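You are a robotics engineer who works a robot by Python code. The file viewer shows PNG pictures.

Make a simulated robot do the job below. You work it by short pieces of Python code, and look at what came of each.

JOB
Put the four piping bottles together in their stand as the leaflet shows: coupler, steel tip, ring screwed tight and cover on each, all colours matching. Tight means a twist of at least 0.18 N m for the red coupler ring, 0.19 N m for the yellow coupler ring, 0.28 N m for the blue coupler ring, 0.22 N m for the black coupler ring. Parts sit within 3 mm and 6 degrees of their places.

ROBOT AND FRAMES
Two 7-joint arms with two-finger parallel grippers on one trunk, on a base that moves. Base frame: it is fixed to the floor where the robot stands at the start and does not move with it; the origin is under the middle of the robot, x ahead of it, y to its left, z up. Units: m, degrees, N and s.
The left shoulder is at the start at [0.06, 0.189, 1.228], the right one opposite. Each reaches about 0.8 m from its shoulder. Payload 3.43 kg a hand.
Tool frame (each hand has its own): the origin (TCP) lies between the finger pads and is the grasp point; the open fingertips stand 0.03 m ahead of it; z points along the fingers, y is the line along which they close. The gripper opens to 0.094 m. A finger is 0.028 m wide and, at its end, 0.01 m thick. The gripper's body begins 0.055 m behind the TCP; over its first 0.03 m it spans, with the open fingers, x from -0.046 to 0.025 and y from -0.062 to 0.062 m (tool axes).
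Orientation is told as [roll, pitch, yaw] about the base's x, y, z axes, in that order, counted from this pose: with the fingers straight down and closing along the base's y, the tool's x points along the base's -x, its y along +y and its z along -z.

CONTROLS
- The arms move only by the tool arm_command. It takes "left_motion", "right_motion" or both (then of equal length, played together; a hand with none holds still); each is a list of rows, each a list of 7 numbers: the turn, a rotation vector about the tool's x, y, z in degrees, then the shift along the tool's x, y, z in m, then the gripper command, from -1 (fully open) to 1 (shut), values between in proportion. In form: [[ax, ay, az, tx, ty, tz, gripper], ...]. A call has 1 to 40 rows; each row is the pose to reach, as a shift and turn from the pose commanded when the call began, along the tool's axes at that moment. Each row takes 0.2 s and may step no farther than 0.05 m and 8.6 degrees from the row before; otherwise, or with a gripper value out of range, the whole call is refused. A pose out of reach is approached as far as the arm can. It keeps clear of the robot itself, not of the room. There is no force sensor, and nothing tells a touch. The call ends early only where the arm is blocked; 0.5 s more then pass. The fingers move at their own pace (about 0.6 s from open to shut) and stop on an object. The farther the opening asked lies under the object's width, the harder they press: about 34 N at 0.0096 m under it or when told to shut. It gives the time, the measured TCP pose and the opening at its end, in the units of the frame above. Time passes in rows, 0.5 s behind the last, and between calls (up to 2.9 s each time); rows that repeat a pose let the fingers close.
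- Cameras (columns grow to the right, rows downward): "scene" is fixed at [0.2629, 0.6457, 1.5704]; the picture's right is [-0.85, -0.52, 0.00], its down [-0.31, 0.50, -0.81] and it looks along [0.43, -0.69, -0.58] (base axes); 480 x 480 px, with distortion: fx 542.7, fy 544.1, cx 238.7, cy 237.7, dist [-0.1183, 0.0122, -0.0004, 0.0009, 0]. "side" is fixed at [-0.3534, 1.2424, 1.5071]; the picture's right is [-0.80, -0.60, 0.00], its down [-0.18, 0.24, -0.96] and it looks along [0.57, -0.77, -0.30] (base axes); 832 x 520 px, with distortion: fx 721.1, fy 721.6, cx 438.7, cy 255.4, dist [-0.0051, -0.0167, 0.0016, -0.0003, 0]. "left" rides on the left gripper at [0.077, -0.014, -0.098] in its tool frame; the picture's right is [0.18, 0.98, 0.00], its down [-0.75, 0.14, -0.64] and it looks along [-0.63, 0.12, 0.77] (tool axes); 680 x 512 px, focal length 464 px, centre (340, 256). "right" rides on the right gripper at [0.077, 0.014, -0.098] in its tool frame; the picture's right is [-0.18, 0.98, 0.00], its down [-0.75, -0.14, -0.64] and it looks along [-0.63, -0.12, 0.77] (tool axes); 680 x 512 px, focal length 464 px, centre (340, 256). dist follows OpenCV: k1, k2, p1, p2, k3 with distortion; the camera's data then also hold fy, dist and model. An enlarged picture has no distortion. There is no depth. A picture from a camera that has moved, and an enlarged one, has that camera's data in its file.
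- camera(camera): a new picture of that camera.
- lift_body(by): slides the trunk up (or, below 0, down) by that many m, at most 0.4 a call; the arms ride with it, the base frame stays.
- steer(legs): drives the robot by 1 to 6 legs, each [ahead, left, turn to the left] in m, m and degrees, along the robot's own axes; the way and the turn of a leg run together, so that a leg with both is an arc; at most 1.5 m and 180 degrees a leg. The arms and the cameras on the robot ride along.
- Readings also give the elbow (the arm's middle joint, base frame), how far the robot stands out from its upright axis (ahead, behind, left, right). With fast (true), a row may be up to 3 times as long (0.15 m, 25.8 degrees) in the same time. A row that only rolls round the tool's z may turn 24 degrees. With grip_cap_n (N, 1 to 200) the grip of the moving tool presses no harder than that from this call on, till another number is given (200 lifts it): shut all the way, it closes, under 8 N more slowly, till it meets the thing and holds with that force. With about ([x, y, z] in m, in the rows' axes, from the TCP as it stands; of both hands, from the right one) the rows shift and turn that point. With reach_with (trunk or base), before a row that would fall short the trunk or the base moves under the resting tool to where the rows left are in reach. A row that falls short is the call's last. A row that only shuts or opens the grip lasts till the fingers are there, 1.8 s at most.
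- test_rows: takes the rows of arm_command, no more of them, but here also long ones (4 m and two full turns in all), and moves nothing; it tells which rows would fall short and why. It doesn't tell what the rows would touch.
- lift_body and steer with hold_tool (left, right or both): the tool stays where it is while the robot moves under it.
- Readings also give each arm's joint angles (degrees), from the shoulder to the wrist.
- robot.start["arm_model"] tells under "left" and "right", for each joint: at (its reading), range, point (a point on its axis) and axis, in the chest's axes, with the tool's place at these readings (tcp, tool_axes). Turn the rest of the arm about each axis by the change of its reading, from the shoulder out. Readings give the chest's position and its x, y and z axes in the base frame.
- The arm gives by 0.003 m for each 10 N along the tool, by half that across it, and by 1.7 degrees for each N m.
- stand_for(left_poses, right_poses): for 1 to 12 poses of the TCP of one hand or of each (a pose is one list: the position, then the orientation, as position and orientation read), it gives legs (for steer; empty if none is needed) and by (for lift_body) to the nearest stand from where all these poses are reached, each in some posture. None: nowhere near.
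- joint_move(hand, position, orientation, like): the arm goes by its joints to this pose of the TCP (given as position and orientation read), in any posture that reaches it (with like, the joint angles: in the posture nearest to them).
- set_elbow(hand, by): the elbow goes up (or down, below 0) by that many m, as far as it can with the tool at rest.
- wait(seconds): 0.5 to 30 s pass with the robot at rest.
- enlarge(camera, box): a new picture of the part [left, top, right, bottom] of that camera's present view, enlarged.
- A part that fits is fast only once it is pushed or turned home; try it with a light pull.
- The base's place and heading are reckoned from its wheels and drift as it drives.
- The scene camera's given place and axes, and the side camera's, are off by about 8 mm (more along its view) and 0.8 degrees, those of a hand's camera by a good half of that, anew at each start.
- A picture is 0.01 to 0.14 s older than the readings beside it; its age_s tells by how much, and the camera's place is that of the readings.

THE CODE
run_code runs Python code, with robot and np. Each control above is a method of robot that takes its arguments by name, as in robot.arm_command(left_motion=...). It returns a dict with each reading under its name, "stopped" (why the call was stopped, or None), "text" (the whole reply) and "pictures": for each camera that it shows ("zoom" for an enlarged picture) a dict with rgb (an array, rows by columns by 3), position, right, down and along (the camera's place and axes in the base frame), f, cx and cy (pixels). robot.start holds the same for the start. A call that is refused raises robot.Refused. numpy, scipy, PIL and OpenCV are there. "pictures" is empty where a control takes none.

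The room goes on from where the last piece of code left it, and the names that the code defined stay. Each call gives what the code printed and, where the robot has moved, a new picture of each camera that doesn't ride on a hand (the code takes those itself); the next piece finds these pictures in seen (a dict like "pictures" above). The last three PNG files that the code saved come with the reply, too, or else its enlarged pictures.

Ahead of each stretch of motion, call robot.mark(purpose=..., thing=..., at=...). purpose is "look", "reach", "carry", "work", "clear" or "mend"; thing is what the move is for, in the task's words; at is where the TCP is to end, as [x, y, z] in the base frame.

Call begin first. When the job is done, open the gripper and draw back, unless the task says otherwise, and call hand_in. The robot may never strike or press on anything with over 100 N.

Request:
begin()

```text
The code runs in /workdir/runs/start0.
clock: 0.0
left_position: [0.4562, 0.1218, 1.1229]
left_orientation: [0.0, 0.1, -0.1]
left_finger_gap: 0.0938
left_joint angles: [-9.6, 20.9, 14.8, 96.6, 0.0, 47.7, 9.6]
left_elbow: [0.2353, 0.1573, 1.4839]
right_position: [0.3405, -0.2344, 1.2077]
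right_orientation: [0.0, 0.2, 0.0]
right_finger_gap: 0.094
right_joint angles: [9.1, -3.6, 10.0, 118.6, 0.0, 55.0, -9.1]
right_elbow: [0.1026, -0.1974, 1.5404]
trunk travel left (down, up): [-0.8, 0.19]
robot x, y, heading: [0.0013, 0.0013, 0.0]
stands out: [0.504, 0.264, 0.264, 0.296]
chest position: [0.0011, 0.0001, 1.2276]
chest axes: [[1.0, 0.0, -0.0012], [0.0, 1.0, 0.0003], [0.0012, -0.0003, 1.0]]
at 0 s; pictures: scene, side
```

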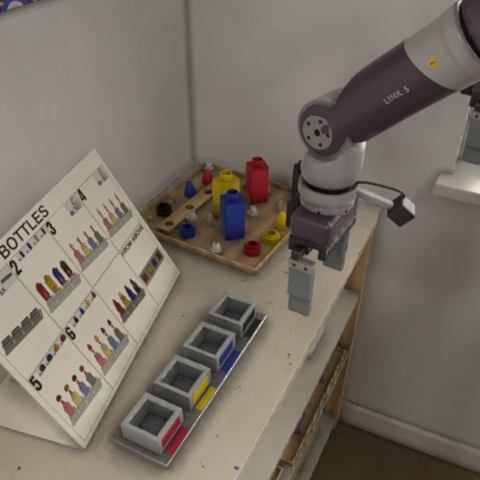

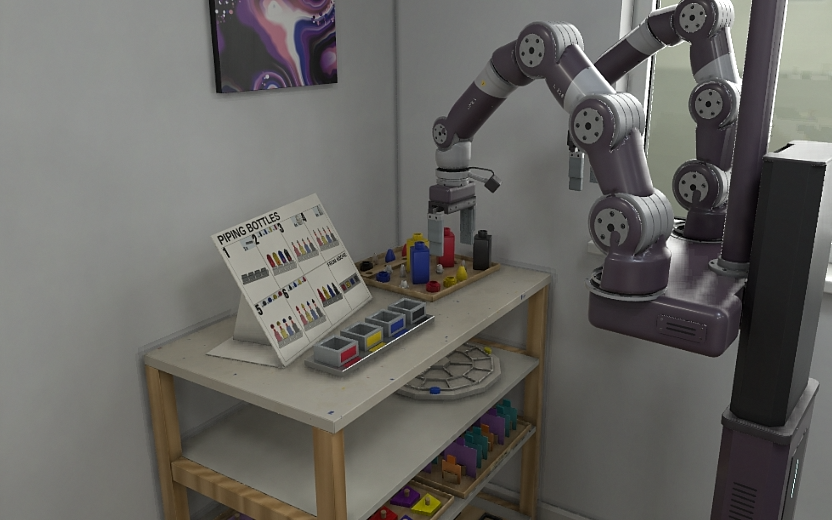

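```python
from PIL import Image
import cv2, os
print(robot.start.keys())
print(robot.start['arm_model'])
def save(p,name):
    Image.fromarray(p['rgb'] if isinstance(p,dict) else p).save(name)
r=robot.enlarge(camera='scene',box=[0,140,190,330]); save(r['pictures']['zoom'],'a.png'); print(r['text'])
r=robot.enlarge(camera='scene',box=[0,270,190,460]); save(r['pictures']['zoom'],'b.png')
r=robot.enlarge(camera='scene',box=[140,130,310,300]); save(r['pictures']['zoom'],'c.png')
print({k:(v if k!='rgb' else v.shape) for k,v in r['pictures']['zoom'].items()})
```

```text
dict_keys(['stopped', 'text', 'clock', 'left_position', 'left_orientation', 'left_finger_gap', 'left_joint angles', 'left_elbow', 'right_position', 'right_orientation', 'right_finger_gap', 'right_joint angles', 'right_elbow', 'trunk travel left (down, up)', 'robot x, y, heading', 'stands out', 'chest position', 'chest axes', 'pictures', 'arm_model'])
{'left': {'at': [-9.59, 20.94, 14.78, 96.56, -0.01, 47.72, 9.59], 'range': [[-129.0, 129.0], [-18.0, 155.0], [-26.0, 95.0], [2.0, 147.0], [-164.0, 164.0], [-115.0, 55.0], [-172.0, 172.0]], 'point': [[0.0587, 0.1891, -0.0996], [0.0586, 0.1892, 0.0004], [0.1143, 0.1798, 0.1488], [0.2334, 0.1597, 0.2576], [0.3195, 0.1451, 0.2251], [0.4539, 0.1224, 0.1015], [0.4539, 0.1224, 0.0315]], 'axis': [[-0.0012, 0.0003, 1.0], [0.1666, 0.986, -0.0001], [0.1666, 0.986, -0.0001], [0.1666, 0.986, -0.0001], [-0.7303, 0.1235, 0.6719], [0.1667, 0.986, 0.0], [-0.0011, 0.0002, 1.0]], 'slides': [False, False, False, False, False, False, False], 'tcp': [0.4541, 0.1223, -0.1035], 'tool_axes': [[-1.0, 0.0, -0.0011], [0.0, 1.0, -0.0002], [0.0011, -0.0002, -1.0]]}, 'right': {'at': [9.13, -3.61, 9.97, 118.63, 0.0, 55.01, -9.13], 'range': [[-129.0, 129.0], [-18.0, 155.0], [-26.0, 95.0], [2.0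, 147.0], [-164.0, 164.0], [-115.0, 55.0], [-172.0, 172.0]], 'point': [[0.0587, -0.1885, -0.0995], [0.0586, -0.1885, 0.0005], [0.0485, -0.1869, 0.159], [0.0997, -0.1951, 0.313], [0.1894, -0.2095, 0.2918], [0.3383, -0.2334, 0.1865], [0.3384, -0.2335, 0.1165]], 'axis': [[0.0012, -0.0003, -1.0], [0.1588, 0.9873, -0.0001], [0.1588, 0.9873, -0.0001], [0.1588, 0.9873, -0.0001], [0.8095, -0.1302, -0.5725], [0.1587, 0.9873, -0.0001], [0.0012, -0.0003, -1.0]], 'slides': [False, False, False, False, False, False, False], 'tcp': [0.3385, -0.2335, -0.0185], 'tool_axes': [[-1.0, 0.0, -0.0012], [0.0, 1.0, -0.0003], [0.0012, -0.0003, -1.0]]}}
2.44 times; it has an f, cx and cy of its own
{'position': array([0.2629, 0.6457, 1.5704]), 'right': array([-0.8512, -0.5249,  0.    ]), 'down': array([-0.3056,  0.4956, -0.813 ]), 'along': array([ 0.4267, -0.692 , -0.5823]), 'f': 1520.2, 'cx': 279.0, 'cy': 304.1, 'age_s': 0.08, 'rgb': (480, 480, 3)}
at 0 s; pictures: a.png, b.png, c.png
```

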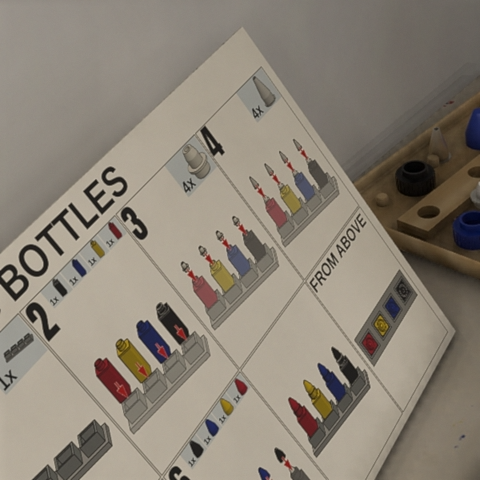

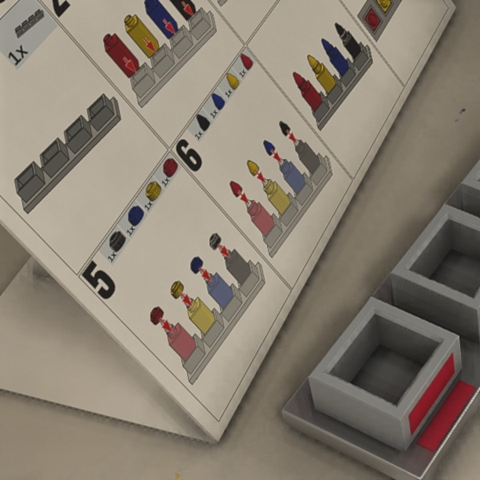

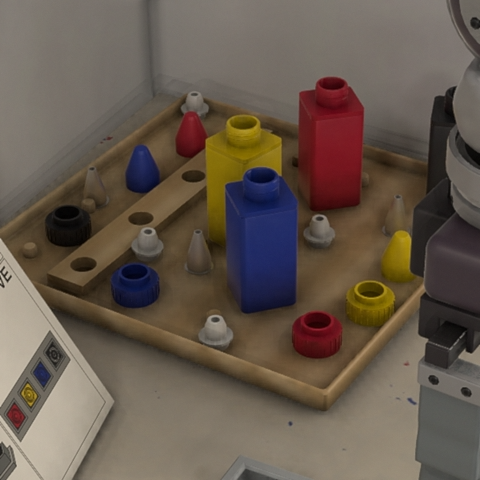

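```python
r=robot.enlarge(camera='side',box=[340,210,520,320]); save(r['pictures']['zoom'],'a.png'); print(r['text'])
r=robot.camera(camera='left'); save(r['pictures']['left'],'b.png'); L0=r['pictures']['left']
r=robot.camera(camera='right'); save(r['pictures']['right'],'c.png'); R0=r['pictures']['right']
print({k:(v if k!='rgb' else v.shape) for k,v in R0.items()})
print({k:(v if k!='rgb' else v.shape) for k,v in L0.items()})
for c in robot.start['pictures']: print(c,{k:(v if k!='rgb' else v.shape) for k,v in robot.start['pictures'][c].items()})
```

```text
4.62 times; it has an f, cx and cy of its own
{'position': array([ 0.2651, -0.2194,  1.3055]), 'right': array([ 0.1839,  0.9829, -0.0013]), 'down': array([ 0.7554, -0.1405,  0.6401]), 'along': array([ 0.6289, -0.1186, -0.7684]), 'f': 463.5, 'cx': 340.0, 'cy': 256.0, 'age_s': 0.097, 'rgb': (512, 680, 3)}
{'position': array([0.3789, 0.1068, 1.2207]), 'right': array([-0.1841,  0.9829,  0.    ]), 'down': array([0.7537, 0.1412, 0.6418]), 'along': array([ 0.6309,  0.1182, -0.7668]), 'f': 463.5, 'cx': 340.0, 'cy': 256.0, 'age_s': 0.077, 'rgb': (512, 680, 3)}
scene {'position': array([0.2629, 0.6457, 1.5704]), 'right': array([-0.8512, -0.5249,  0.    ]), 'down': array([-0.3056,  0.4956, -0.813 ]), 'along': array([ 0.4267, -0.692 , -0.5823]), 'f': 542.7, 'cx': 238.7, 'cy': 237.7, 'fy': 544.1, 'dist': array([-0.1183,  0.0122, -0.0004,  0.0009,  0.    ]), 'model': 'radial', 'age_s': 0.08, 'rgb': (480, 480, 3)}
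right {'position': array([ 0.2651, -0.2194,  1.3055]), 'right': array([ 0.1839,  0.9829, -0.0013]), 'down': array([ 0.7554, -0.1405,  0.6401]), 'along': array([ 0.6289, -0.1186, -0.7684]), 'f': 463.5, 'cx': 340.0, 'cy': 256.0, 'age_s': 0.097, 'rgb': (512, 680, 3)}
left {'position': array([0.3789, 0.1068, 1.2207]), 'right': array([-0.1841,  0.9829,  0.    ]), 'down': array([0.7537, 0.1412, 0.6418]), 'along': array([ 0.6309,  0.1182, -0.7668]), 'f': 463.5, 'cx': 340.0, 'cy': 256.0, 'age_s': 0.077, 'rgb': (512, 680, 3)}
side {'position': array([-0.3534,  1.2424,  1.5071]), 'right': array([-0.8013, -0.5982,  0.    ]), 'down': array([-0.177 ,  0.2371, -0.9552]), 'along': array([ 0.5715, -0.7654, -0.2959]), 'f': 721.1, 'cx': 438.7, 'cy': 255.4, 'fy': 721.6, 'dist': array([-0.0051, -0.0167,  0.0016, -0.0003,  0.    ]), 'model': 'radial', 'age_s': 0.077, 'rgb': (520, 832, 3)}
at 0 s; pictures: a.png, b.png, c.png
```

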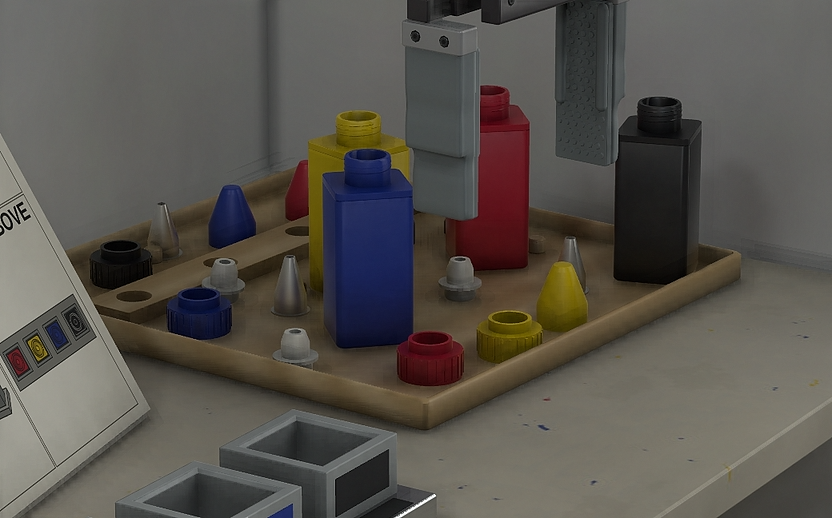

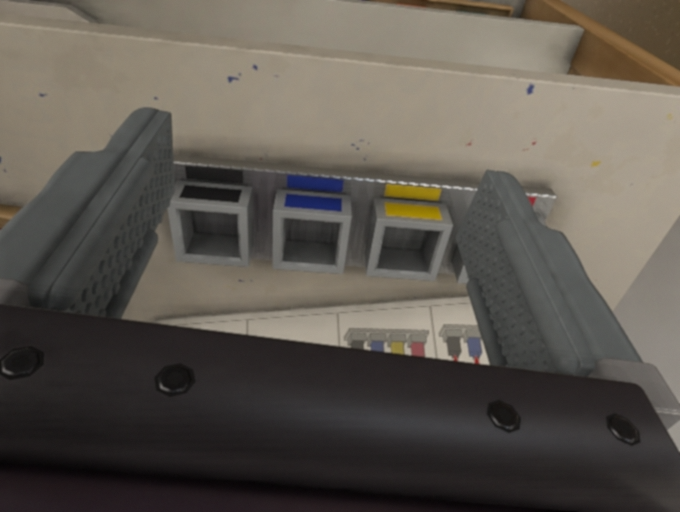

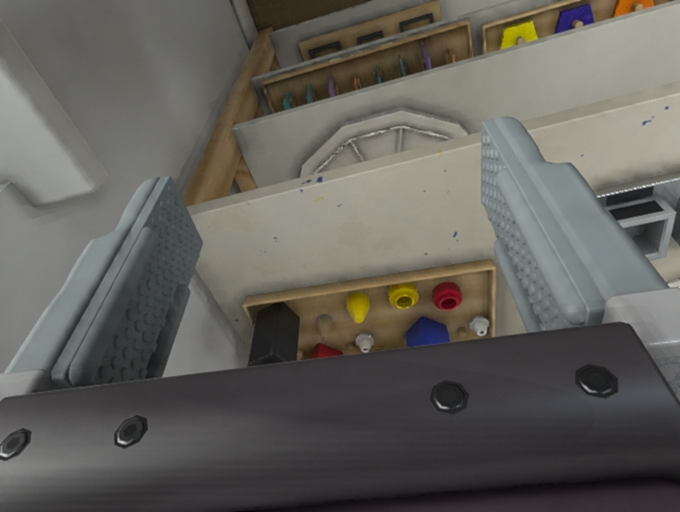

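```python
r=robot.enlarge(camera='side',box=[205,188,385,300]); save(r['pictures']['zoom'],'a.png'); print(r['text'])
r=robot.enlarge(camera='side',box=[225,260,395,370]); save(r['pictures']['zoom'],'b.png')
r=robot.enlarge(camera='scene',box=[100,240,180,320]); save(r['pictures']['zoom'],'c.png')
```

```text
4.62 times; it has an f, cx and cy of its own
at 0 s; pictures: a.png, b.png, c.png
```

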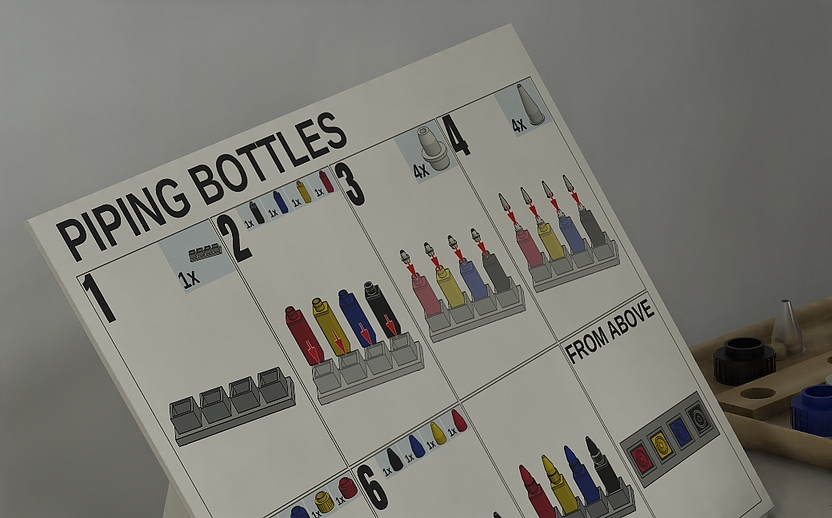

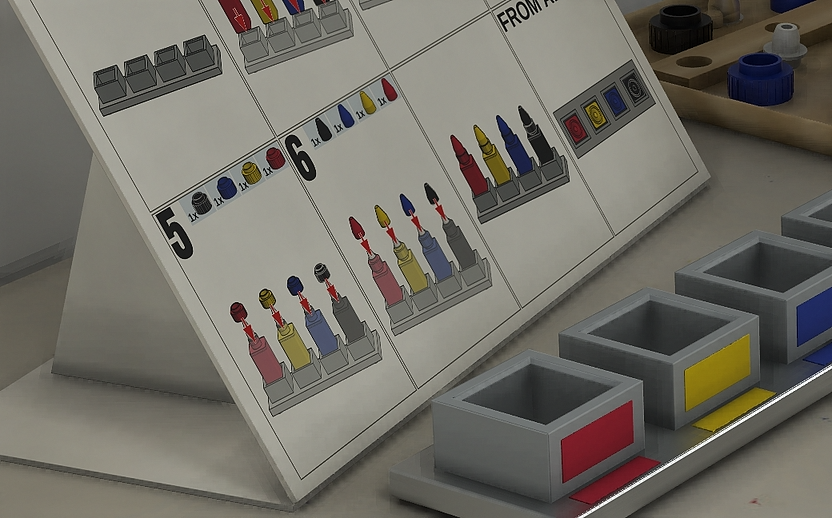

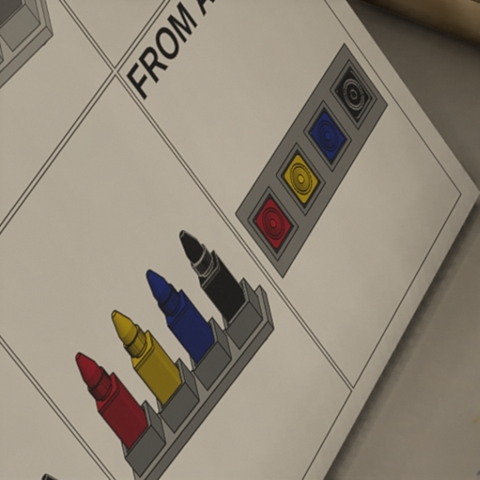

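```python
r=robot.enlarge(camera='scene',box=[140,150,225,235]); save(r['pictures']['zoom'],'a.png'); print(r['text'])
r=robot.enlarge(camera='scene',box=[215,180,300,265]); save(r['pictures']['zoom'],'b.png')
r=robot.enlarge(camera='right',box=[235,240,515,400]); save(r['pictures']['zoom'],'c.png')
```

```text
5.60 times; it has an f, cx and cy of its own
at 0 s; pictures: a.png, b.png, c.png
```

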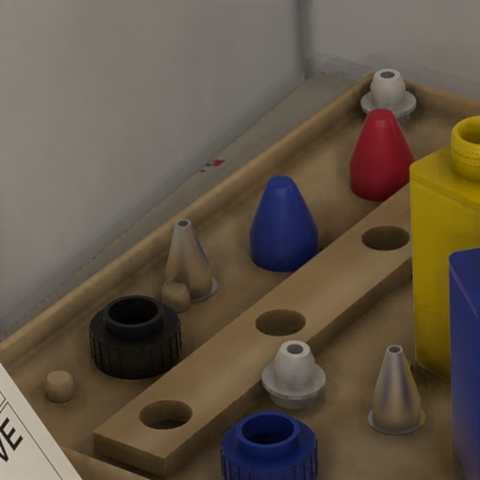

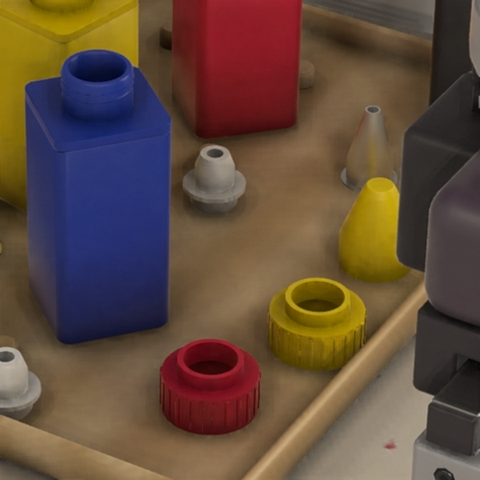

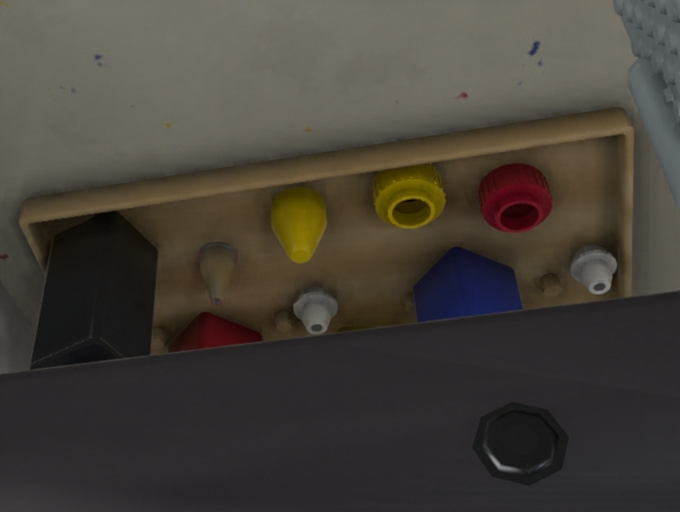

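```python
import pickle, json
from scipy.spatial.transform import Rotation as Rot
from scipy.optimize import least_squares
np.set_printoptions(precision=4,suppress=True,linewidth=160)
R_ref=np.diag([-1.,1.,-1.])
def ori2R(o): return Rot.from_euler('xyz',o,degrees=True).as_matrix()@R_ref
def R2ori(R): return Rot.from_matrix(R@R_ref.T).as_euler('xyz',degrees=True)
PICS={}
ST={'r':robot.start}
def reg(name,r,key,cam):
    p=dict(r['pictures'][key]); p['cam']=cam
    rr=r if 'left_position' in r else ST['r']
    for h in ('left','right'):
        p[h+'_p']=np.array(rr[h+'_position']); p[h+'_o']=np.array(rr[h+'_orientation']); p[h+'_g']=rr[h+'_finger_gap']
    PICS[name]=p; return p
def zoom(name,cam,box,f=None):
    r=robot.enlarge(camera=cam,box=[int(b) for b in box]); p=reg(name,r,'zoom',cam)
    if f: save(p,f)
    return p
def shot(name,cam,f=None):
    r=robot.camera(camera=cam); p=reg(name,r,cam,cam)
    if f: save(p,f)
    return p
r=robot.camera(camera='scene'); print(r.keys()); print(r['text'])
def gridimg(p,step=50,scale=1,crop=None):
    im=p['rgb'] if isinstance(p,dict) else p
    x0,y0=0,0
    if crop is not None:
        x0,y0,x1,y1=crop; im=im[y0:y1,x0:x1]
    im=cv2.resize(im,None,fx=scale,fy=scale,interpolation=cv2.INTER_CUBIC)
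    return im
zoom('s_stand1','scene',[105,370,215,480],'a.png')
zoom('s_stand2','scene',[165,280,275,390],'b.png')
zoom('d_stand','side',[295,285,445,379],'c.png')
```

```text
dict_keys(['stopped', 'text', 'taken', 'pictures'])
taken
at 0 s; pictures: a.png, b.png, c.png
```

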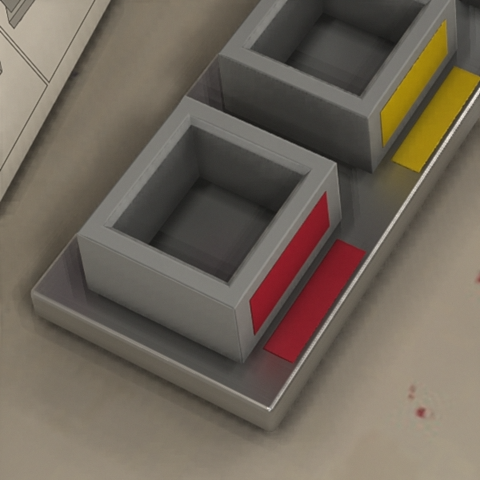

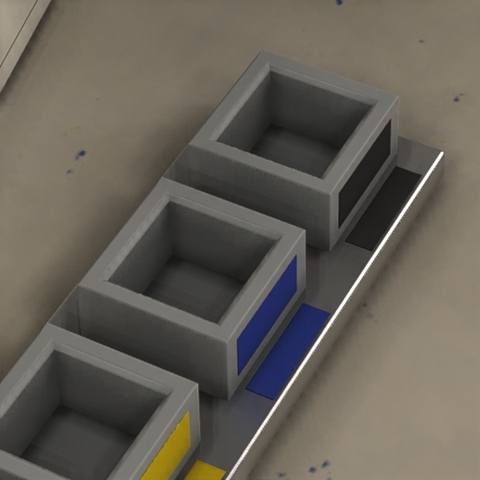

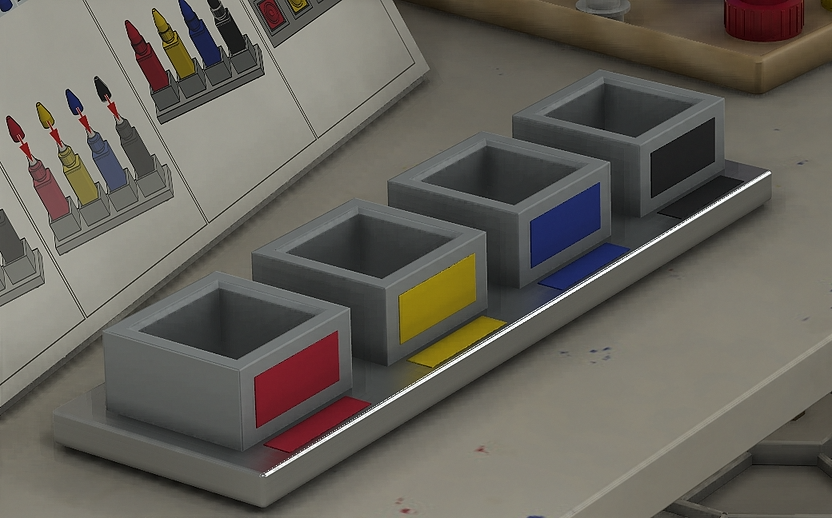

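```python
zoom('l_stand1','left',[160,140,360,290],'a.png')
zoom('l_stand2','left',[340,150,560,315],'b.png')
zoom('r_stand','right',[520,130,680,290],'c.png')
zoom('r_tray','right',[235,240,515,400])
zoom('s_tray','scene',[140,130,310,300])
zoom('d_tray','side',[340,210,520,320])
zoom('s_trayA','scene',[140,150,225,235]); zoom('s_trayB','scene',[215,180,300,265])
shot('L0','left');shot('R0','right');shot('S0','scene');shot('D0','side')
None
```

```text
at 0 s; pictures: a.png, b.png, c.png
```

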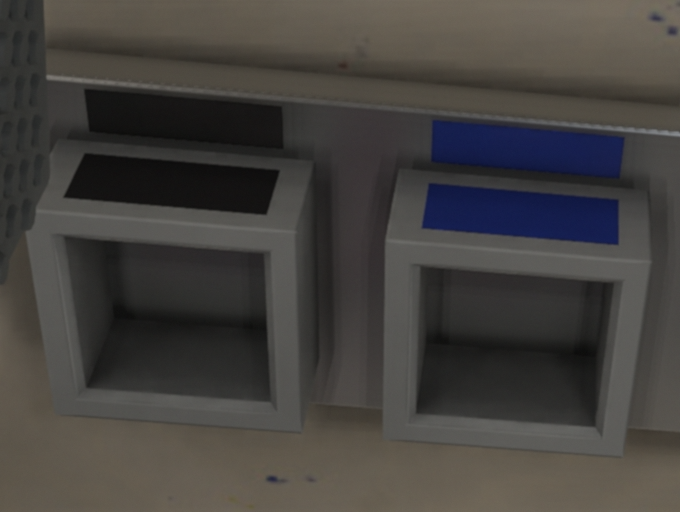

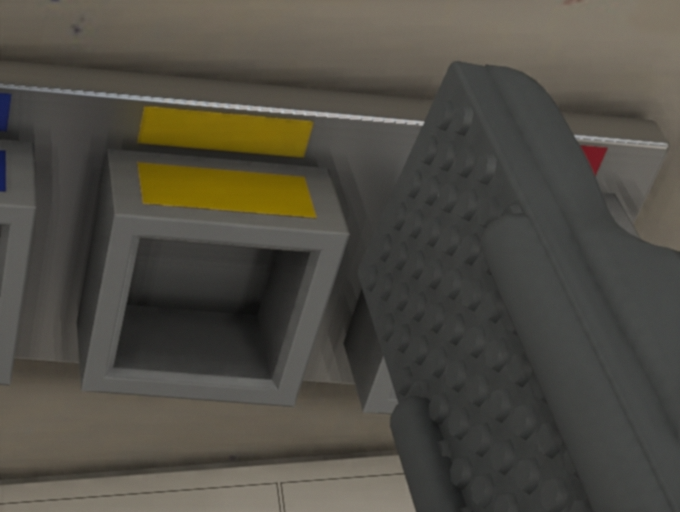

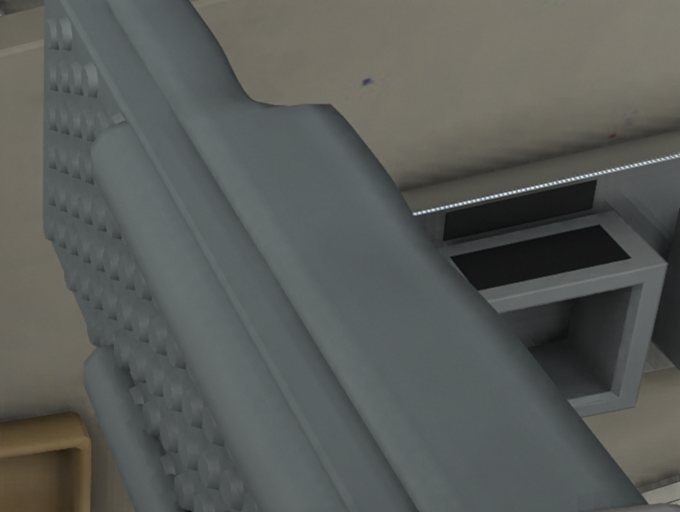

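```python
OBS=[]  # (pic, point, u, v, sigma)
def add(pic,d,s=1.5):
    for k,(u,v) in d.items():
        OBS[:]=[o for o in OBS if not(o[0]==pic and o[1]==k)]
        OBS.append((pic,k,u,v,s))
CAL={c:np.zeros(6) for c in ('scene','side','left','right')}
def campose(p,cal=None):
    cal=(cal or CAL)[p['cam']]
    R=np.array([p['right'],p['down'],p['along']]).T
    U,_,Vt=np.linalg.svd(R); R=U@Vt
    t=np.array(p['position'])+R@cal[3:]
    R=R@Rot.from_rotvec(cal[:3]).as_matrix()
    return R,t
def proj(p,X,cal=None):
    if isinstance(p,str): p=PICS[p]
    R,t=campose(p,cal); Y=(np.atleast_2d(X)-t)@R
    x=Y[:,0]/Y[:,2]; y=Y[:,1]/Y[:,2]
    if 'dist' in p:
        k1,k2,p1,p2,k3=p['dist']; r2=x*x+y*y; g=1+k1*r2+k2*r2**2+k3*r2**3
        x,y=x*g+2*p1*x*y+p2*(r2+2*x*x), y*g+p1*(r2+2*y*y)+2*p2*x*y
    out=np.stack([p['f']*x+p['cx'],p.get('fy',p['f'])*y+p['cy']],1)
    return out[0] if np.ndim(X)==1 else out
def ray(p,u,v,cal=None):
    if isinstance(p,str): p=PICS[p]
    R,t=campose(p,cal)
    if 'dist' in p:
        K=np.array([[p['f'],0,p['cx']],[0,p.get('fy',p['f']),p['cy']],[0,0,1]])
        x,y=cv2.undistortPoints(np.array([[[u,v]]],float),K,np.array(p['dist']))[0,0]
    else: x,y=(u-p['cx'])/p['f'],(v-p['cy'])/p['f']
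    d=R@np.array([x,y,1]); return t,d/np.linalg.norm(d)
def onz(p,u,v,z):
    t,d=ray(p,u,v); return t+d*(z-t[2])/d[2]
def tri(lst):
    A=np.zeros((3,3));b=np.zeros(3)
    for p,u,v in lst:
        t,d=ray(p,u,v); M=np.eye(3)-np.outer(d,d); A+=M;b+=M@t
    return np.linalg.solve(A,b)
add('s_stand1',dict(r_bl=(78,235),r_fl=(236,307),r_fr=(338,163),r_br=(186,97),y_bl=(221,53),y_fl=(368,115)))
add('s_stand2',dict(k_br=(261,52),k_fr=(399,98),k_fl=(331,195),k_bl=(189,144),b_br=(166,178),b_fr=(305,231),b_fl=(227,340),b_bl=(79,285),y_br=(50,324),y_fr=(198,384),sp1=(82,154),sp2=(457,99),sp3=(326,463)))
add('d_stand',dict(r_bl=(104,333),r_fl=(241,369),r_fr=(351,307),r_br=(215,271),y_bl=(252,254),y_fl=(386,287),y_fr=(486,231),y_br=(354,199),b_bl=(388,182),b_fl=(519,213),b_fr=(610,162),b_br=(480,132),k_bl=(513,116),k_fl=(640,145),k_fr=(724,97),k_br=(599,70)))
add('l_stand1',dict(k_fl=(297,234),k_bl=(303,432),k_br=(54,414),b_fr=(387,241),b_fl=(648,262),b_bl=(622,456),b_br=(383,438),sp1=(272,479)))
add('l_stand2',dict(y_fr=(114,216),y_fl=(348,234),y_bl=(295,405),y_br=(82,389)))
add('r_stand',dict(k_fl=(667,264),k_bl=(636,407),sp2=(367,82)))
OBS[:]=[o for o in OBS if o[1]!='sp3']
add('r_tray',dict(cp1=(599,287),cp2=(317,328),tp1=(217,301),cv_y=(301,255),rg_y=(410,211),rg_r=(519,216)))
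add('s_trayB',dict(cp1=(6,355),cp2=(214,152),tp1=(372,109),cv_y=(379,185),rg_y=(317,296),rg_r=(210,357),bo_b=(97,67)))
add('d_tray',dict(cp1=(295,331),cp2=(460,259),tp1=(570,237),cv_y=(562,264),rg_y=(510,317),rg_r=(430,338),bo_b=(367,155),bo_y=(358,117),bo_r=(487,91),cp3=(224,261),tp2=(291,257),tp3=(162,204),cv_b=(231,187),rg_k=(120,246),rg_b=(199,294)))
add('s_trayA',dict(cp3=(294,348),tp2=(394,349),tp3=(183,223),cv_b=(281,182),rg_k=(134,311),rg_b=(268,428)))
add('s_tray',dict(bo_y=(243,123),bo_r=(333,85)))
PT={}
def BA(verbose=True,extra=None):
    names=sorted({o[1] for o in OBS if sum(q[1]==o[1] for q in OBS)>1})
    X0=np.array([tri([(o[0],o[2],o[3]) for o in OBS if o[1]==n]) for n in names])
    cams=list(CAL); idx={n:i for i,n in enumerate(names)}
    bypic={}
    for o in OBS:
        if o[1] in idx: bypic.setdefault(o[0],[]).append(o)
    sig={'scene':(0.008,0.005),'side':(0.008,0.005),'left':(0.005,0.003),'right':(0.005,0.003)}
    def f(x):
        cal={c:x[6*i:6*i+6] for i,c in enumerate(cams)}; X=x[24:].reshape(-1,3)
        res=[]
        for pn,os_ in bypic.items():
            uv=proj(PICS[pn],X[[idx[o[1]] for o in os_]],cal)
            res.append(((uv-np.array([o[2:4] for o in os_]))/np.array([o[4] for o in os_])[:,None]).ravel())
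        for c in cams: res+= [cal[c][:3]/sig[c][0],cal[c][3:]/sig[c][1]]
        if extra: res.append(extra(cal,{n:X[i] for n,i in idx.items()}))
        return np.concatenate(res)
    s=least_squares(f,np.r_[np.concatenate([CAL[c] for c in cams]),X0.ravel()],x_scale=0.001,loss='soft_l1',f_scale=2)
    for i,c in enumerate(cams): CAL[c]=s.x[6*i:6*i+6]
    for n,i in idx.items(): PT[n]=s.x[24+3*i:27+3*i]
    if verbose:
        for c in cams: print(c,np.degrees(CAL[c][:3]),CAL[c][3:]*1000)
        for n in names:
            e=[round(float(np.linalg.norm(proj(o[0],PT[n])-o[2:4])),1) for o in OBS if o[1]==n]
            print(n,PT[n],e)
BA()
```

```text
scene [-0.323   0.2863 -0.1269] [ 7.3042 -2.5088  6.7306]
side [ 0.1517  0.104  -0.0988] [-2.8905  3.2339 -3.4481]
left [ 0.0189  0.1464 -0.0693] [ 0.5184 -0.4245  0.1487]
right [-0.0666  0.11    0.1196] [ 0.9078  1.7743 -0.611 ]
b_bl [0.6541 0.1627 0.9095] [0.4, 0.5, 0.1]
b_br [0.6589 0.0998 0.9101] [2.8, 3.3, 0.3]
b_fl [0.591  0.1567 0.9101] [0.9, 0.3, 0.5]
b_fr [0.5961 0.0948 0.9104] [0.8, 0.2, 0.6]
bo_b [ 0.7804 -0.1919  0.9787] [0.1, 0.1]
bo_r [ 0.8044 -0.3413  0.981 ] [0.4, 0.6]
bo_y [ 0.8347 -0.2522  0.9789] [0.1, 0.1]
cp1 [ 0.7746 -0.1187  0.8936] [0.9, 0.5, 0.6]
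cp2 [ 0.7782 -0.278   0.8949] [0.3, 0.4, 0.7]
cp3 [ 0.8851 -0.1864  0.8961] [0.0, 0.0]
cv_b [ 0.9538 -0.2741  0.9089] [0.1, 0.1]
cv_y [ 0.7019 -0.2753  0.9071] [0.7, 0.2, 0.4]
k_bl [0.6607 0.079  0.9105] [0.1, 0.3, 0.8, 1.2]
k_br [0.6669 0.0152 0.9096] [1.9, 1.4, 0.6]
k_fl [0.598  0.0734 0.9106] [1.9, 0.6, 1.2, 1.7]
k_fr [0.6016 0.0125 0.9121] [0.0, 0.0]
r_bl [0.6394 0.3323 0.9091] [1.3, 1.4]
r_br [0.6443 0.2697 0.9106] [0.0, 0.0]
r_fl [0.5764 0.3261 0.91  ] [0.9, 1.0]
r_fr [0.5811 0.2636 0.9105] [0.3, 0.4]
rg_b [ 0.8643 -0.1395  0.892 ] [0.0, 0.0]
rg_k [ 0.9596 -0.1772  0.8936] [0.6, 0.4]
rg_r [ 0.7112 -0.1601  0.8914] [0.2, 0.4, 0.4]
rg_y [ 0.6964 -0.216   0.8914] [0.3, 0.3, 0.2]
sp1 [0.7267 0.0662 0.8609] [0.3, 0.2]
sp2 [ 0.5858 -0.0132  0.8895] [17.0, 154.8]
tp1 [ 0.732  -0.3266  0.9052] [0.6, 0.0, 0.6]
tp2 [ 0.8439 -0.1983  0.9033] [1.0, 0.7]
tp3 [ 0.9729 -0.2298  0.9049] [0.7, 0.5]
y_bl [0.6466 0.2474 0.9096] [0.9, 0.8, 0.3]
y_br [0.652  0.1841 0.9096] [1.4, 1.6, 0.3]
y_fl [0.5839 0.2414 0.9101] [1.1, 0.3, 0.6]
y_fr [0.5894 0.1785 0.91  ] [1.6, 0.6, 1.0]
at 0 s; pictures: none, as the robot has not moved
```

```python
OBS[:]=[o for o in OBS if o[1]!='sp2']
BA(False)
zt=0.861
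print('table near-left corner',onz('D0',331,422,zt),'near-right',onz('D0',551,272,zt),'far-left',onz('D0',145,352,zt))
print('edge L',onz('L0',0,20,zt),onz('L0',680,92,zt),'edge R',onz('R0',188,209,zt),onz('R0',680,90,zt))
print('tray corners',[onz('s_tray',u,v,zt+0.018) for u,v in [(328,392),(185,95)]], onz('r_tray',25,208,zt+.018),onz('r_tray',627,120,zt+.018))
print('leaflet bottom',onz('S0',85,448,zt),onz('S0',180,275,zt))
print('leaflet top R',tri([('S0',94,149),('D0',316,193)]))
print('corner of room', tri([('S0',188,100),('D0',398,160)]))
print('sill',tri([('S0',436,178),('D0',588,243)]))
im=cv2.resize(PICS['D0']['rgb'],None,fx=1.6,fy=1.6,interpolation=cv2.INTER_CUBIC); save(im,'a.png')
zoom('tmp','side',[480,100,832,320],'b.png');zoom('tmp','scene',[280,100,480,300],'c.png');None
```

```text
table near-left corner [0.4602 0.4681 0.861 ] near-right [ 0.5477 -0.4907  0.861 ] far-left [0.9797 0.499  0.861 ]
edge L [ 0.5057 -0.1118  0.861 ] [0.4618 0.3939 0.861 ] edge R [ 0.5296 -0.4482  0.861 ] [0.4875 0.0743 0.861 ]
tray corners [array([ 0.6708, -0.1013,  0.879 ]), array([ 1.0104, -0.4154,  0.879 ])] [ 0.6686 -0.4216  0.879 ] [ 0.6649 -0.1034  0.879 ]
leaflet bottom [0.6854 0.3728 0.861 ] [ 0.803  -0.0224  0.861 ]
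leaflet top R [0.9423 0.023  1.1259]
corner of room [ 0.8229 -0.1309  1.1956]
sill [ 0.4348 -0.486   0.9712]
at 0 s; pictures: a.png, b.png, c.png
```

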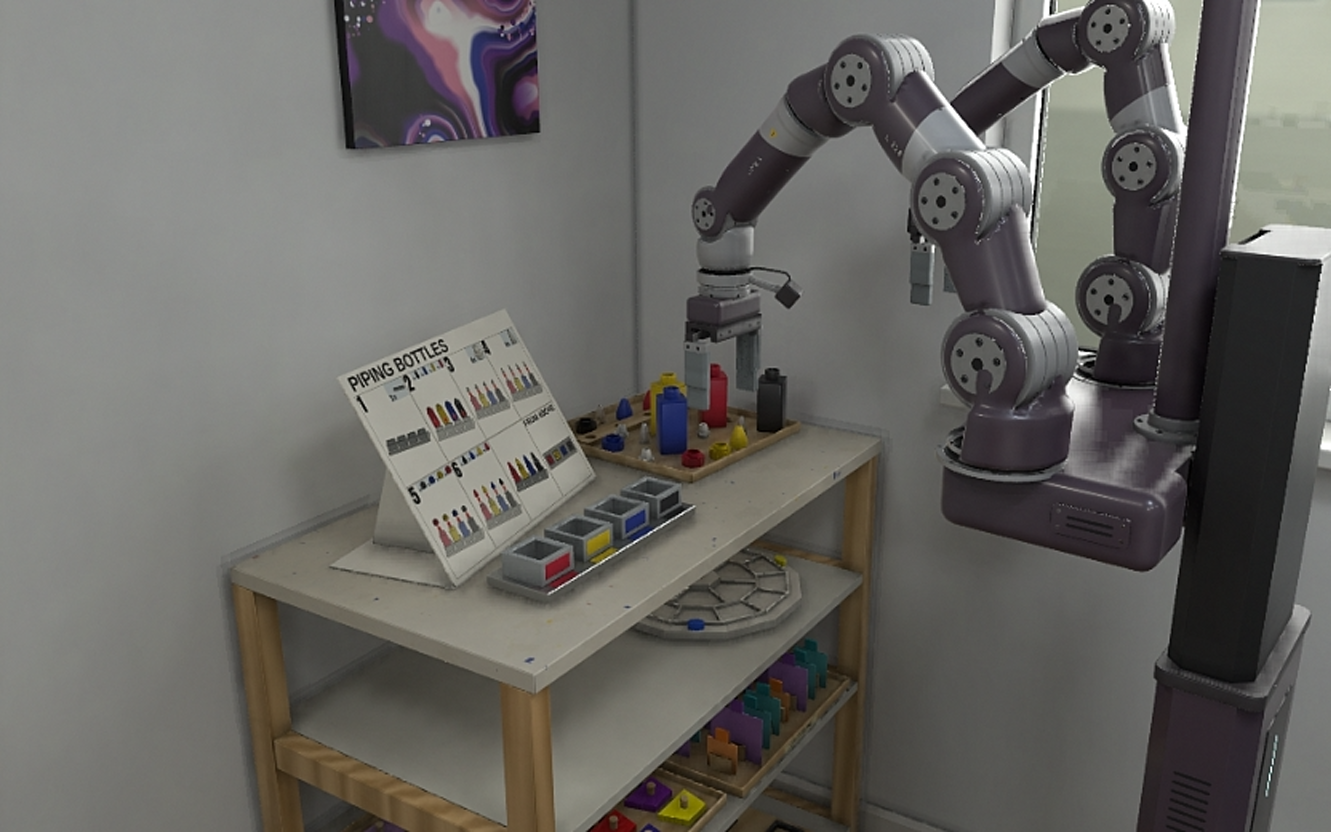

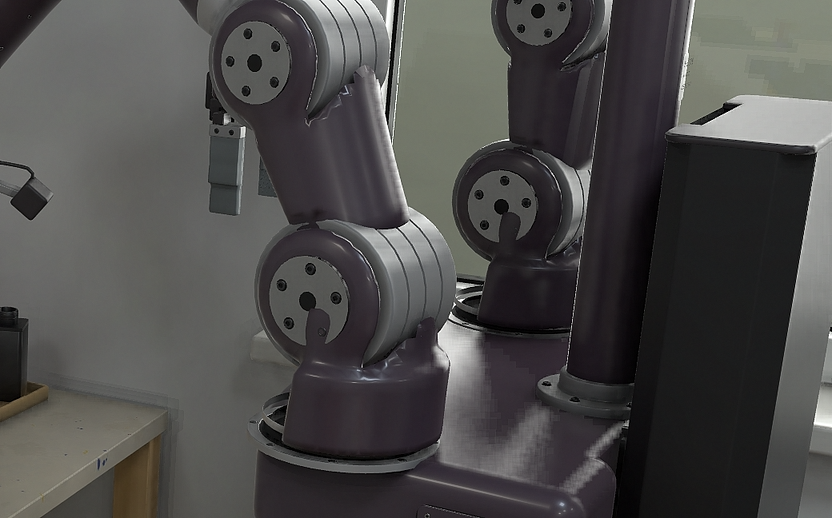

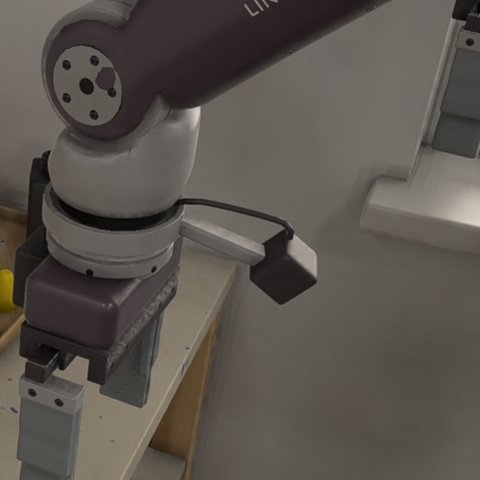

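```python
import time
def sf(rp=None,lp=None):
    kw={}
    if rp: kw['right_poses']=rp
    if lp: kw['left_poses']=lp
    r=robot.stand_for(**kw); print(r['text'].replace('\n',' | '))
    return r
sf([[0.96,-0.177,0.89,0,0,0]])
sf([[0.96,-0.177,0.89,0,0,0],[0.61,0.298,1.05,0,0,45]])
sf([[0.96,-0.177,0.89,0,0,0],[0.61,0.298,1.05,0,0,45],[0.98,-0.39,0.9,0,-15,-20]])
sf([[0.86,-0.177,0.89,0,0,0]])
sf([[0.80,-0.189,0.89,0,0,0]])
sf(None,[[0.96,-0.177,0.89,0,0,0]])
sf([[1.0,-0.1,0.95,0,0,0]]);None
```

```text
legs: None | by: None
legs: [[0.225, -0.225, 0.0], [0.0, 0.0, 90.0]] | by: 0.0
legs: None | by: None
legs: [[0.225, -0.15, 0.0], [0.0, 0.0, 90.0]] | by: 0.0
legs: [[0.225, 0.0, 0.0], [0.0, 0.0, 15.0]] | by: -0.1
legs: [[0.225, -0.075, 0.0], [0.0, 0.0, -90.0]] | by: -0.1
legs: None | by: None
at 0 s; pictures: scene, side
```

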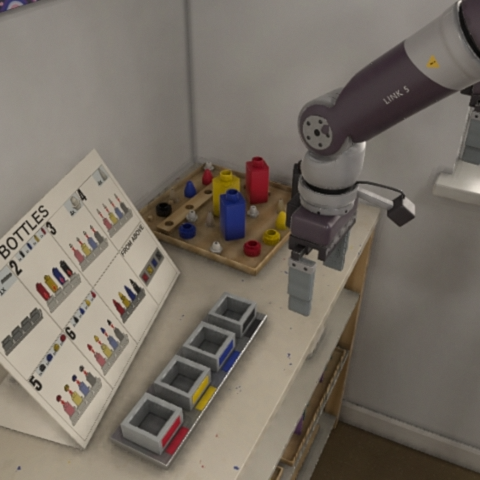

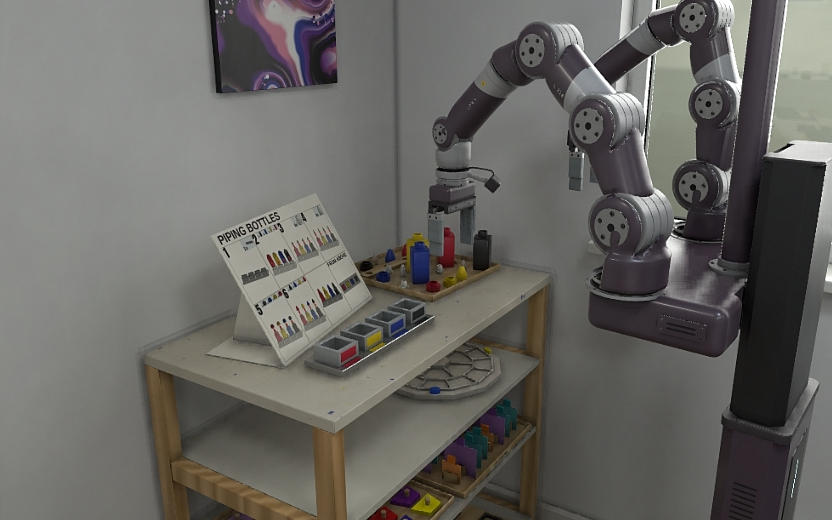

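```python
AM=robot.start['arm_model']
def fk(hand,q,full=False):
    m=AM[hand]; R=np.eye(3); t=np.zeros(3); pts=[]
    for i in range(7):
        a=np.array(m['axis'][i]); a=a/np.linalg.norm(a); p=np.array(m['point'][i])
        pts.append(R@p+t)
        Ri=Rot.from_rotvec(a*np.radians(q[i]-m['at'][i])).as_matrix()
        t=t+R@(p-Ri@p); R=R@Ri
    P=R@np.array(m['tcp'])+t; Rt=R@np.array(m['tool_axes']).T
    return (P,Rt,pts) if full else (P,Rt)
def ik(hand,P,Rw,base,cz,q0=None):
    Rb=Rot.from_euler('z',base[2],degrees=True).as_matrix()
    Pc=Rb.T@(np.array(P)-np.array([base[0],base[1],cz])); Rc=Rb.T@Rw
    rg=np.array(AM[hand]['range'])
    if q0 is None:
        s=np.array(AM[hand]['point'][1]); az=np.degrees(np.arctan2(Pc[1]-s[1],Pc[0]-s[0]))
        q0=np.array([az*(1 if hand=='left' else -1),50,20,70,0,40,0.])
    q0=np.clip(q0,rg[:,0]+1e-3,rg[:,1]-1e-3)
    def f(q):
        p,R=fk(hand,q); return np.r_[(p-Pc)*1000,np.degrees(Rot.from_matrix(R@Rc.T).as_rotvec())*3,(q-q0)*1e-3]
    s=least_squares(f,q0,bounds=(rg[:,0],rg[:,1]),max_nfev=60)
    return s.x,np.linalg.norm(s.fun[:6])
for h in (30,45,60,75):
  for by in (0,-0.075,-0.15):
    # a pose that is only just reached from (0.225,by,h)
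    Rb=Rot.from_euler('z',h,degrees=True).as_matrix(); s=np.array([0.225,by,0])+Rb@np.array([0.0587,-0.1885,0])
    ps=[[float(s[0]+0.54*np.cos(a)),float(s[1]+0.54*np.sin(a)),0.9,0,0,float(np.degrees(a))] for a in np.radians([-20,0,70])]
    print(h,by,end=' -> '); sf(ps)
```

```text
30 0 -> legs: [[0.225, -0.15, 0.0], [0.0, 0.0, 90.0]] | by: -0.1
30 -0.075 -> legs: [[0.225, -0.225, 0.0], [0.0, 0.0, 90.0]] | by: -0.1
30 -0.15 -> legs: None | by: None
45 0 -> legs: [[0.225, -0.15, 0.0], [0.0, 0.0, 90.0]] | by: -0.1
45 -0.075 -> legs: [[0.225, -0.225, 0.0], [0.0, 0.0, 90.0]] | by: -0.1
45 -0.15 -> legs: None | by: None
60 0 -> legs: None | by: None
60 -0.075 -> legs: None | by: None
60 -0.15 -> legs: None | by: None
75 0 -> legs: None | by: None
75 -0.075 -> legs: None | by: None
75 -0.15 -> legs: None | by: None
at 0 s; pictures: scene, side
```

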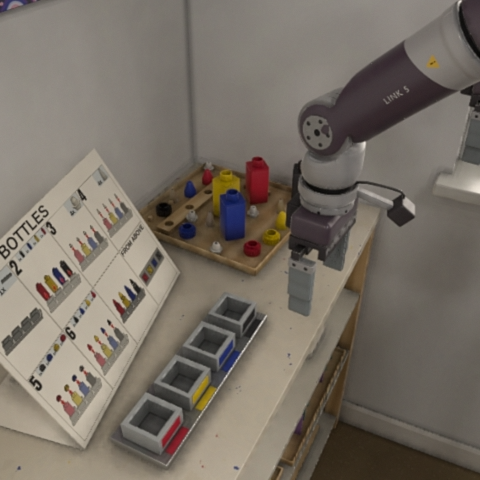

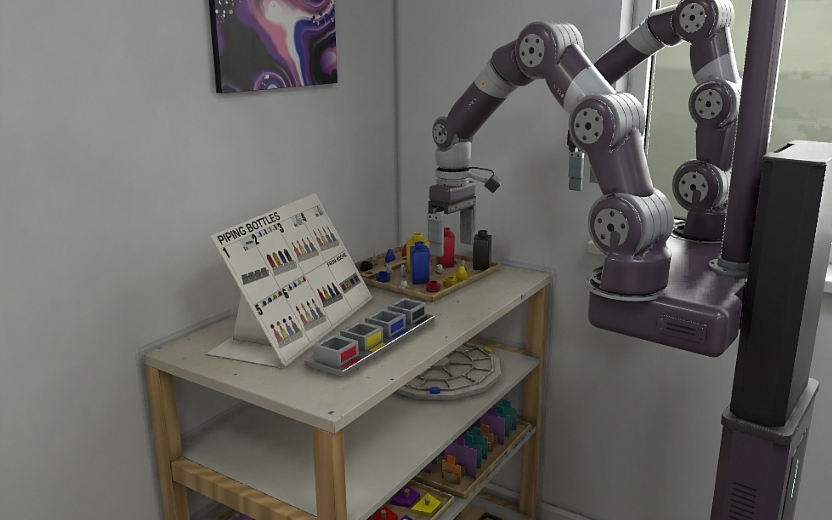

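```python
def force(bx,by,h,rr=0.50):
    Rb=Rot.from_euler('z',h,degrees=True).as_matrix(); out={}
    for hand,sg in (('left',1),('right',-1)):
        s=np.array([bx,by,0])+Rb@np.array([0.0587,sg*0.1885,0])
        out[hand]=[[float(s[0]+rr*np.cos(a)),float(s[1]+rr*np.sin(a)),0.95,0,0,float(np.degrees(a))] for a in np.radians(h+sg*np.array([-10,50,110]))]
    print(bx,by,h,end=' -> '); sf(out['right'],out['left'])
for h in (30,45,60,75): force(-0.075,0.075,h)
for h in (0,15,30,45,60,75,90): force(0.225,-0.15,h)
for h in (0,90): force(0.3,-0.15,h)
```

```text
-0.075 0.075 30 -> legs: [[-0.075, 0.075, 0.0], [0.0, 0.0, 30.0]] | by: -0.1
-0.075 0.075 45 -> legs: [[-0.075, 0.075, 0.0], [0.0, 0.0, 30.0]] | by: 0.0
-0.075 0.075 60 -> legs: [[-0.075, 0.075, 0.0], [0.0, 0.0, 60.0]] | by: -0.1
-0.075 0.075 75 -> legs: [[-0.075, 0.075, 0.0], [0.0, 0.0, 60.0]] | by: 0.0
0.225 -0.15 0 -> legs: [[0.225, -0.15, 0.0]] | by: -0.1
0.225 -0.15 15 -> legs: [[0.225, -0.15, 0.0], [0.0, 0.0, 15.0]] | by: -0.1
0.225 -0.15 30 -> legs: [[0.225, -0.15, 0.0], [0.0, 0.0, 15.0]] | by: 0.0
0.225 -0.15 45 -> legs: None | by: None
0.225 -0.15 60 -> legs: None | by: None
0.225 -0.15 75 -> legs: [[0.225, -0.15, 0.0], [0.0, 0.0, 90.0]] | by: 0.0
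0.225 -0.15 90 -> legs: [[0.225, -0.075, 0.0], [0.0, 0.0, 90.0]] | by: 0.0
0.3 -0.15 0 -> legs: None | by: None
0.3 -0.15 90 -> legs: None | by: None
at 0 s; pictures: scene, side
```

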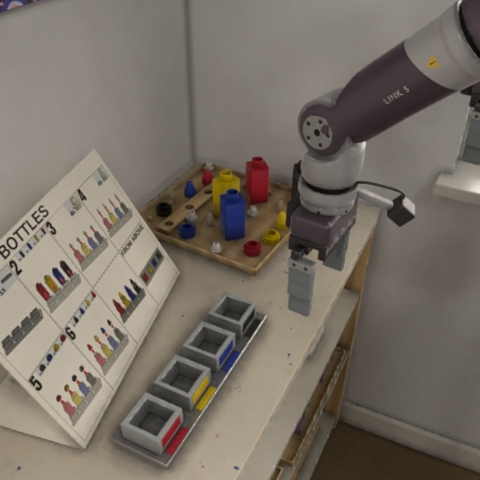

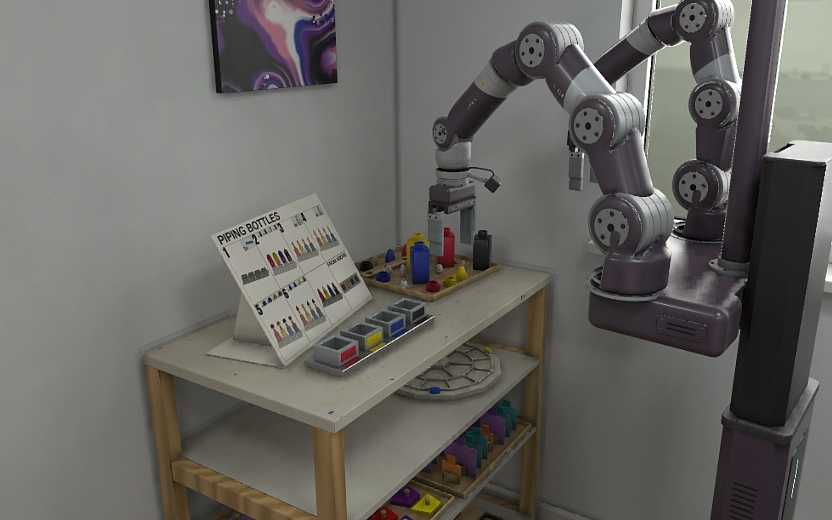

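```python
def feas(bx,by,h,rr=0.535):
    Rb=Rot.from_euler('z',h,degrees=True).as_matrix(); out={}
    for hand,sg in (('left',1),('right',-1)):
        s=np.array([bx,by,0])+Rb@np.array([0.0587,sg*0.1885,0])
        out[hand]=[[float(s[0]+rr*np.cos(a)),float(s[1]+rr*np.sin(a)),0.95,0,0,float(np.degrees(a))] for a in np.radians(h+sg*np.array([-10,50,110]))]
    r=robot.stand_for(right_poses=out['right'],left_poses=out['left'])
    return r['legs']
t0=time.time()
for h in (0,15,30,60,90):
    for bx,by in [(0.15,0.075),(0.15,0.3),(0.225,-0.225),(0.225,-0.075),(0.225,0.075),(0.225,0.225),(0.225,0.375)]:
        d=(0.494-0.082*by-bx)*0.9966
        print(h,bx,by,round(d,3),feas(bx,by,h))
        if time.time()-t0>200: break
print(time.time()-t0)
```

```text
0 0.15 0.075 0.337 [[0.15, 0.075, 0.0]]
0 0.15 0.3 0.318 [[0.15, 0.3, 0.0]]
0 0.225 -0.225 0.286 [[0.225, -0.225, 0.0]]
0 0.225 -0.075 0.274 [[0.225, -0.075, 0.0]]
0 0.225 0.075 0.262 [[0.225, 0.075, 0.0]]
0 0.225 0.225 0.25 None
0 0.225 0.375 0.237 None
15 0.15 0.075 0.337 [[0.15, 0.075, 0.0], [0.0, 0.0, 15.0]]
15 0.15 0.3 0.318 [[0.15, 0.3, 0.0], [0.0, 0.0, 15.0]]
15 0.225 -0.225 0.286 [[0.225, -0.225, 0.0], [0.0, 0.0, 15.0]]
15 0.225 -0.075 0.274 [[0.225, -0.075, 0.0], [0.0, 0.0, 15.0]]
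15 0.225 0.075 0.262 None
15 0.225 0.225 0.25 None
15 0.225 0.375 0.237 None
30 0.15 0.075 0.337 [[0.15, 0.075, 0.0], [0.0, 0.0, 30.0]]
30 0.15 0.3 0.318 [[0.15, 0.3, 0.0], [0.0, 0.0, 30.0]]
30 0.225 -0.225 0.286 None
30 0.225 -0.075 0.274 None
30 0.225 0.075 0.262 None
30 0.225 0.225 0.25 None
30 0.225 0.375 0.237 None
60 0.15 0.075 0.337 [[0.15, 0.075, 0.0], [0.0, 0.0, 60.0]]
60 0.15 0.3 0.318 [[0.15, 0.3, 0.0], [0.0, 0.0, 60.0]]
60 0.225 -0.225 0.286 None
60 0.225 -0.075 0.274 None
60 0.225 0.075 0.262 None
60 0.225 0.225 0.25 None
60 0.225 0.375 0.237 None
90 0.15 0.075 0.337 [[0.15, 0.075, 0.0], [0.0, 0.0, 90.0]]
90 0.15 0.3 0.318 [[0.15, 0.3, 0.0], [0.0, 0.0, 90.0]]
90 0.225 -0.225 0.286 [[0.225, -0.225, 0.0], [0.0, 0.0, 90.0]]
90 0.225 -0.075 0.274 [[0.225, -0.075, 0.0], [0.0, 0.0, 90.0]]
90 0.225 0.075 0.262 [[0.225, 0.075, 0.0], [0.0, 0.0, 90.0]]
90 0.225 0.225 0.25 [[0.225, 0.225, 0.0], [0.0, 0.0, 90.0]]
90 0.225 0.375 0.237 [[0.225, 0.375, 0.0], [0.0, 0.0, 90.0]]
10.340324640274048
at 0 s; pictures: scene, side
```

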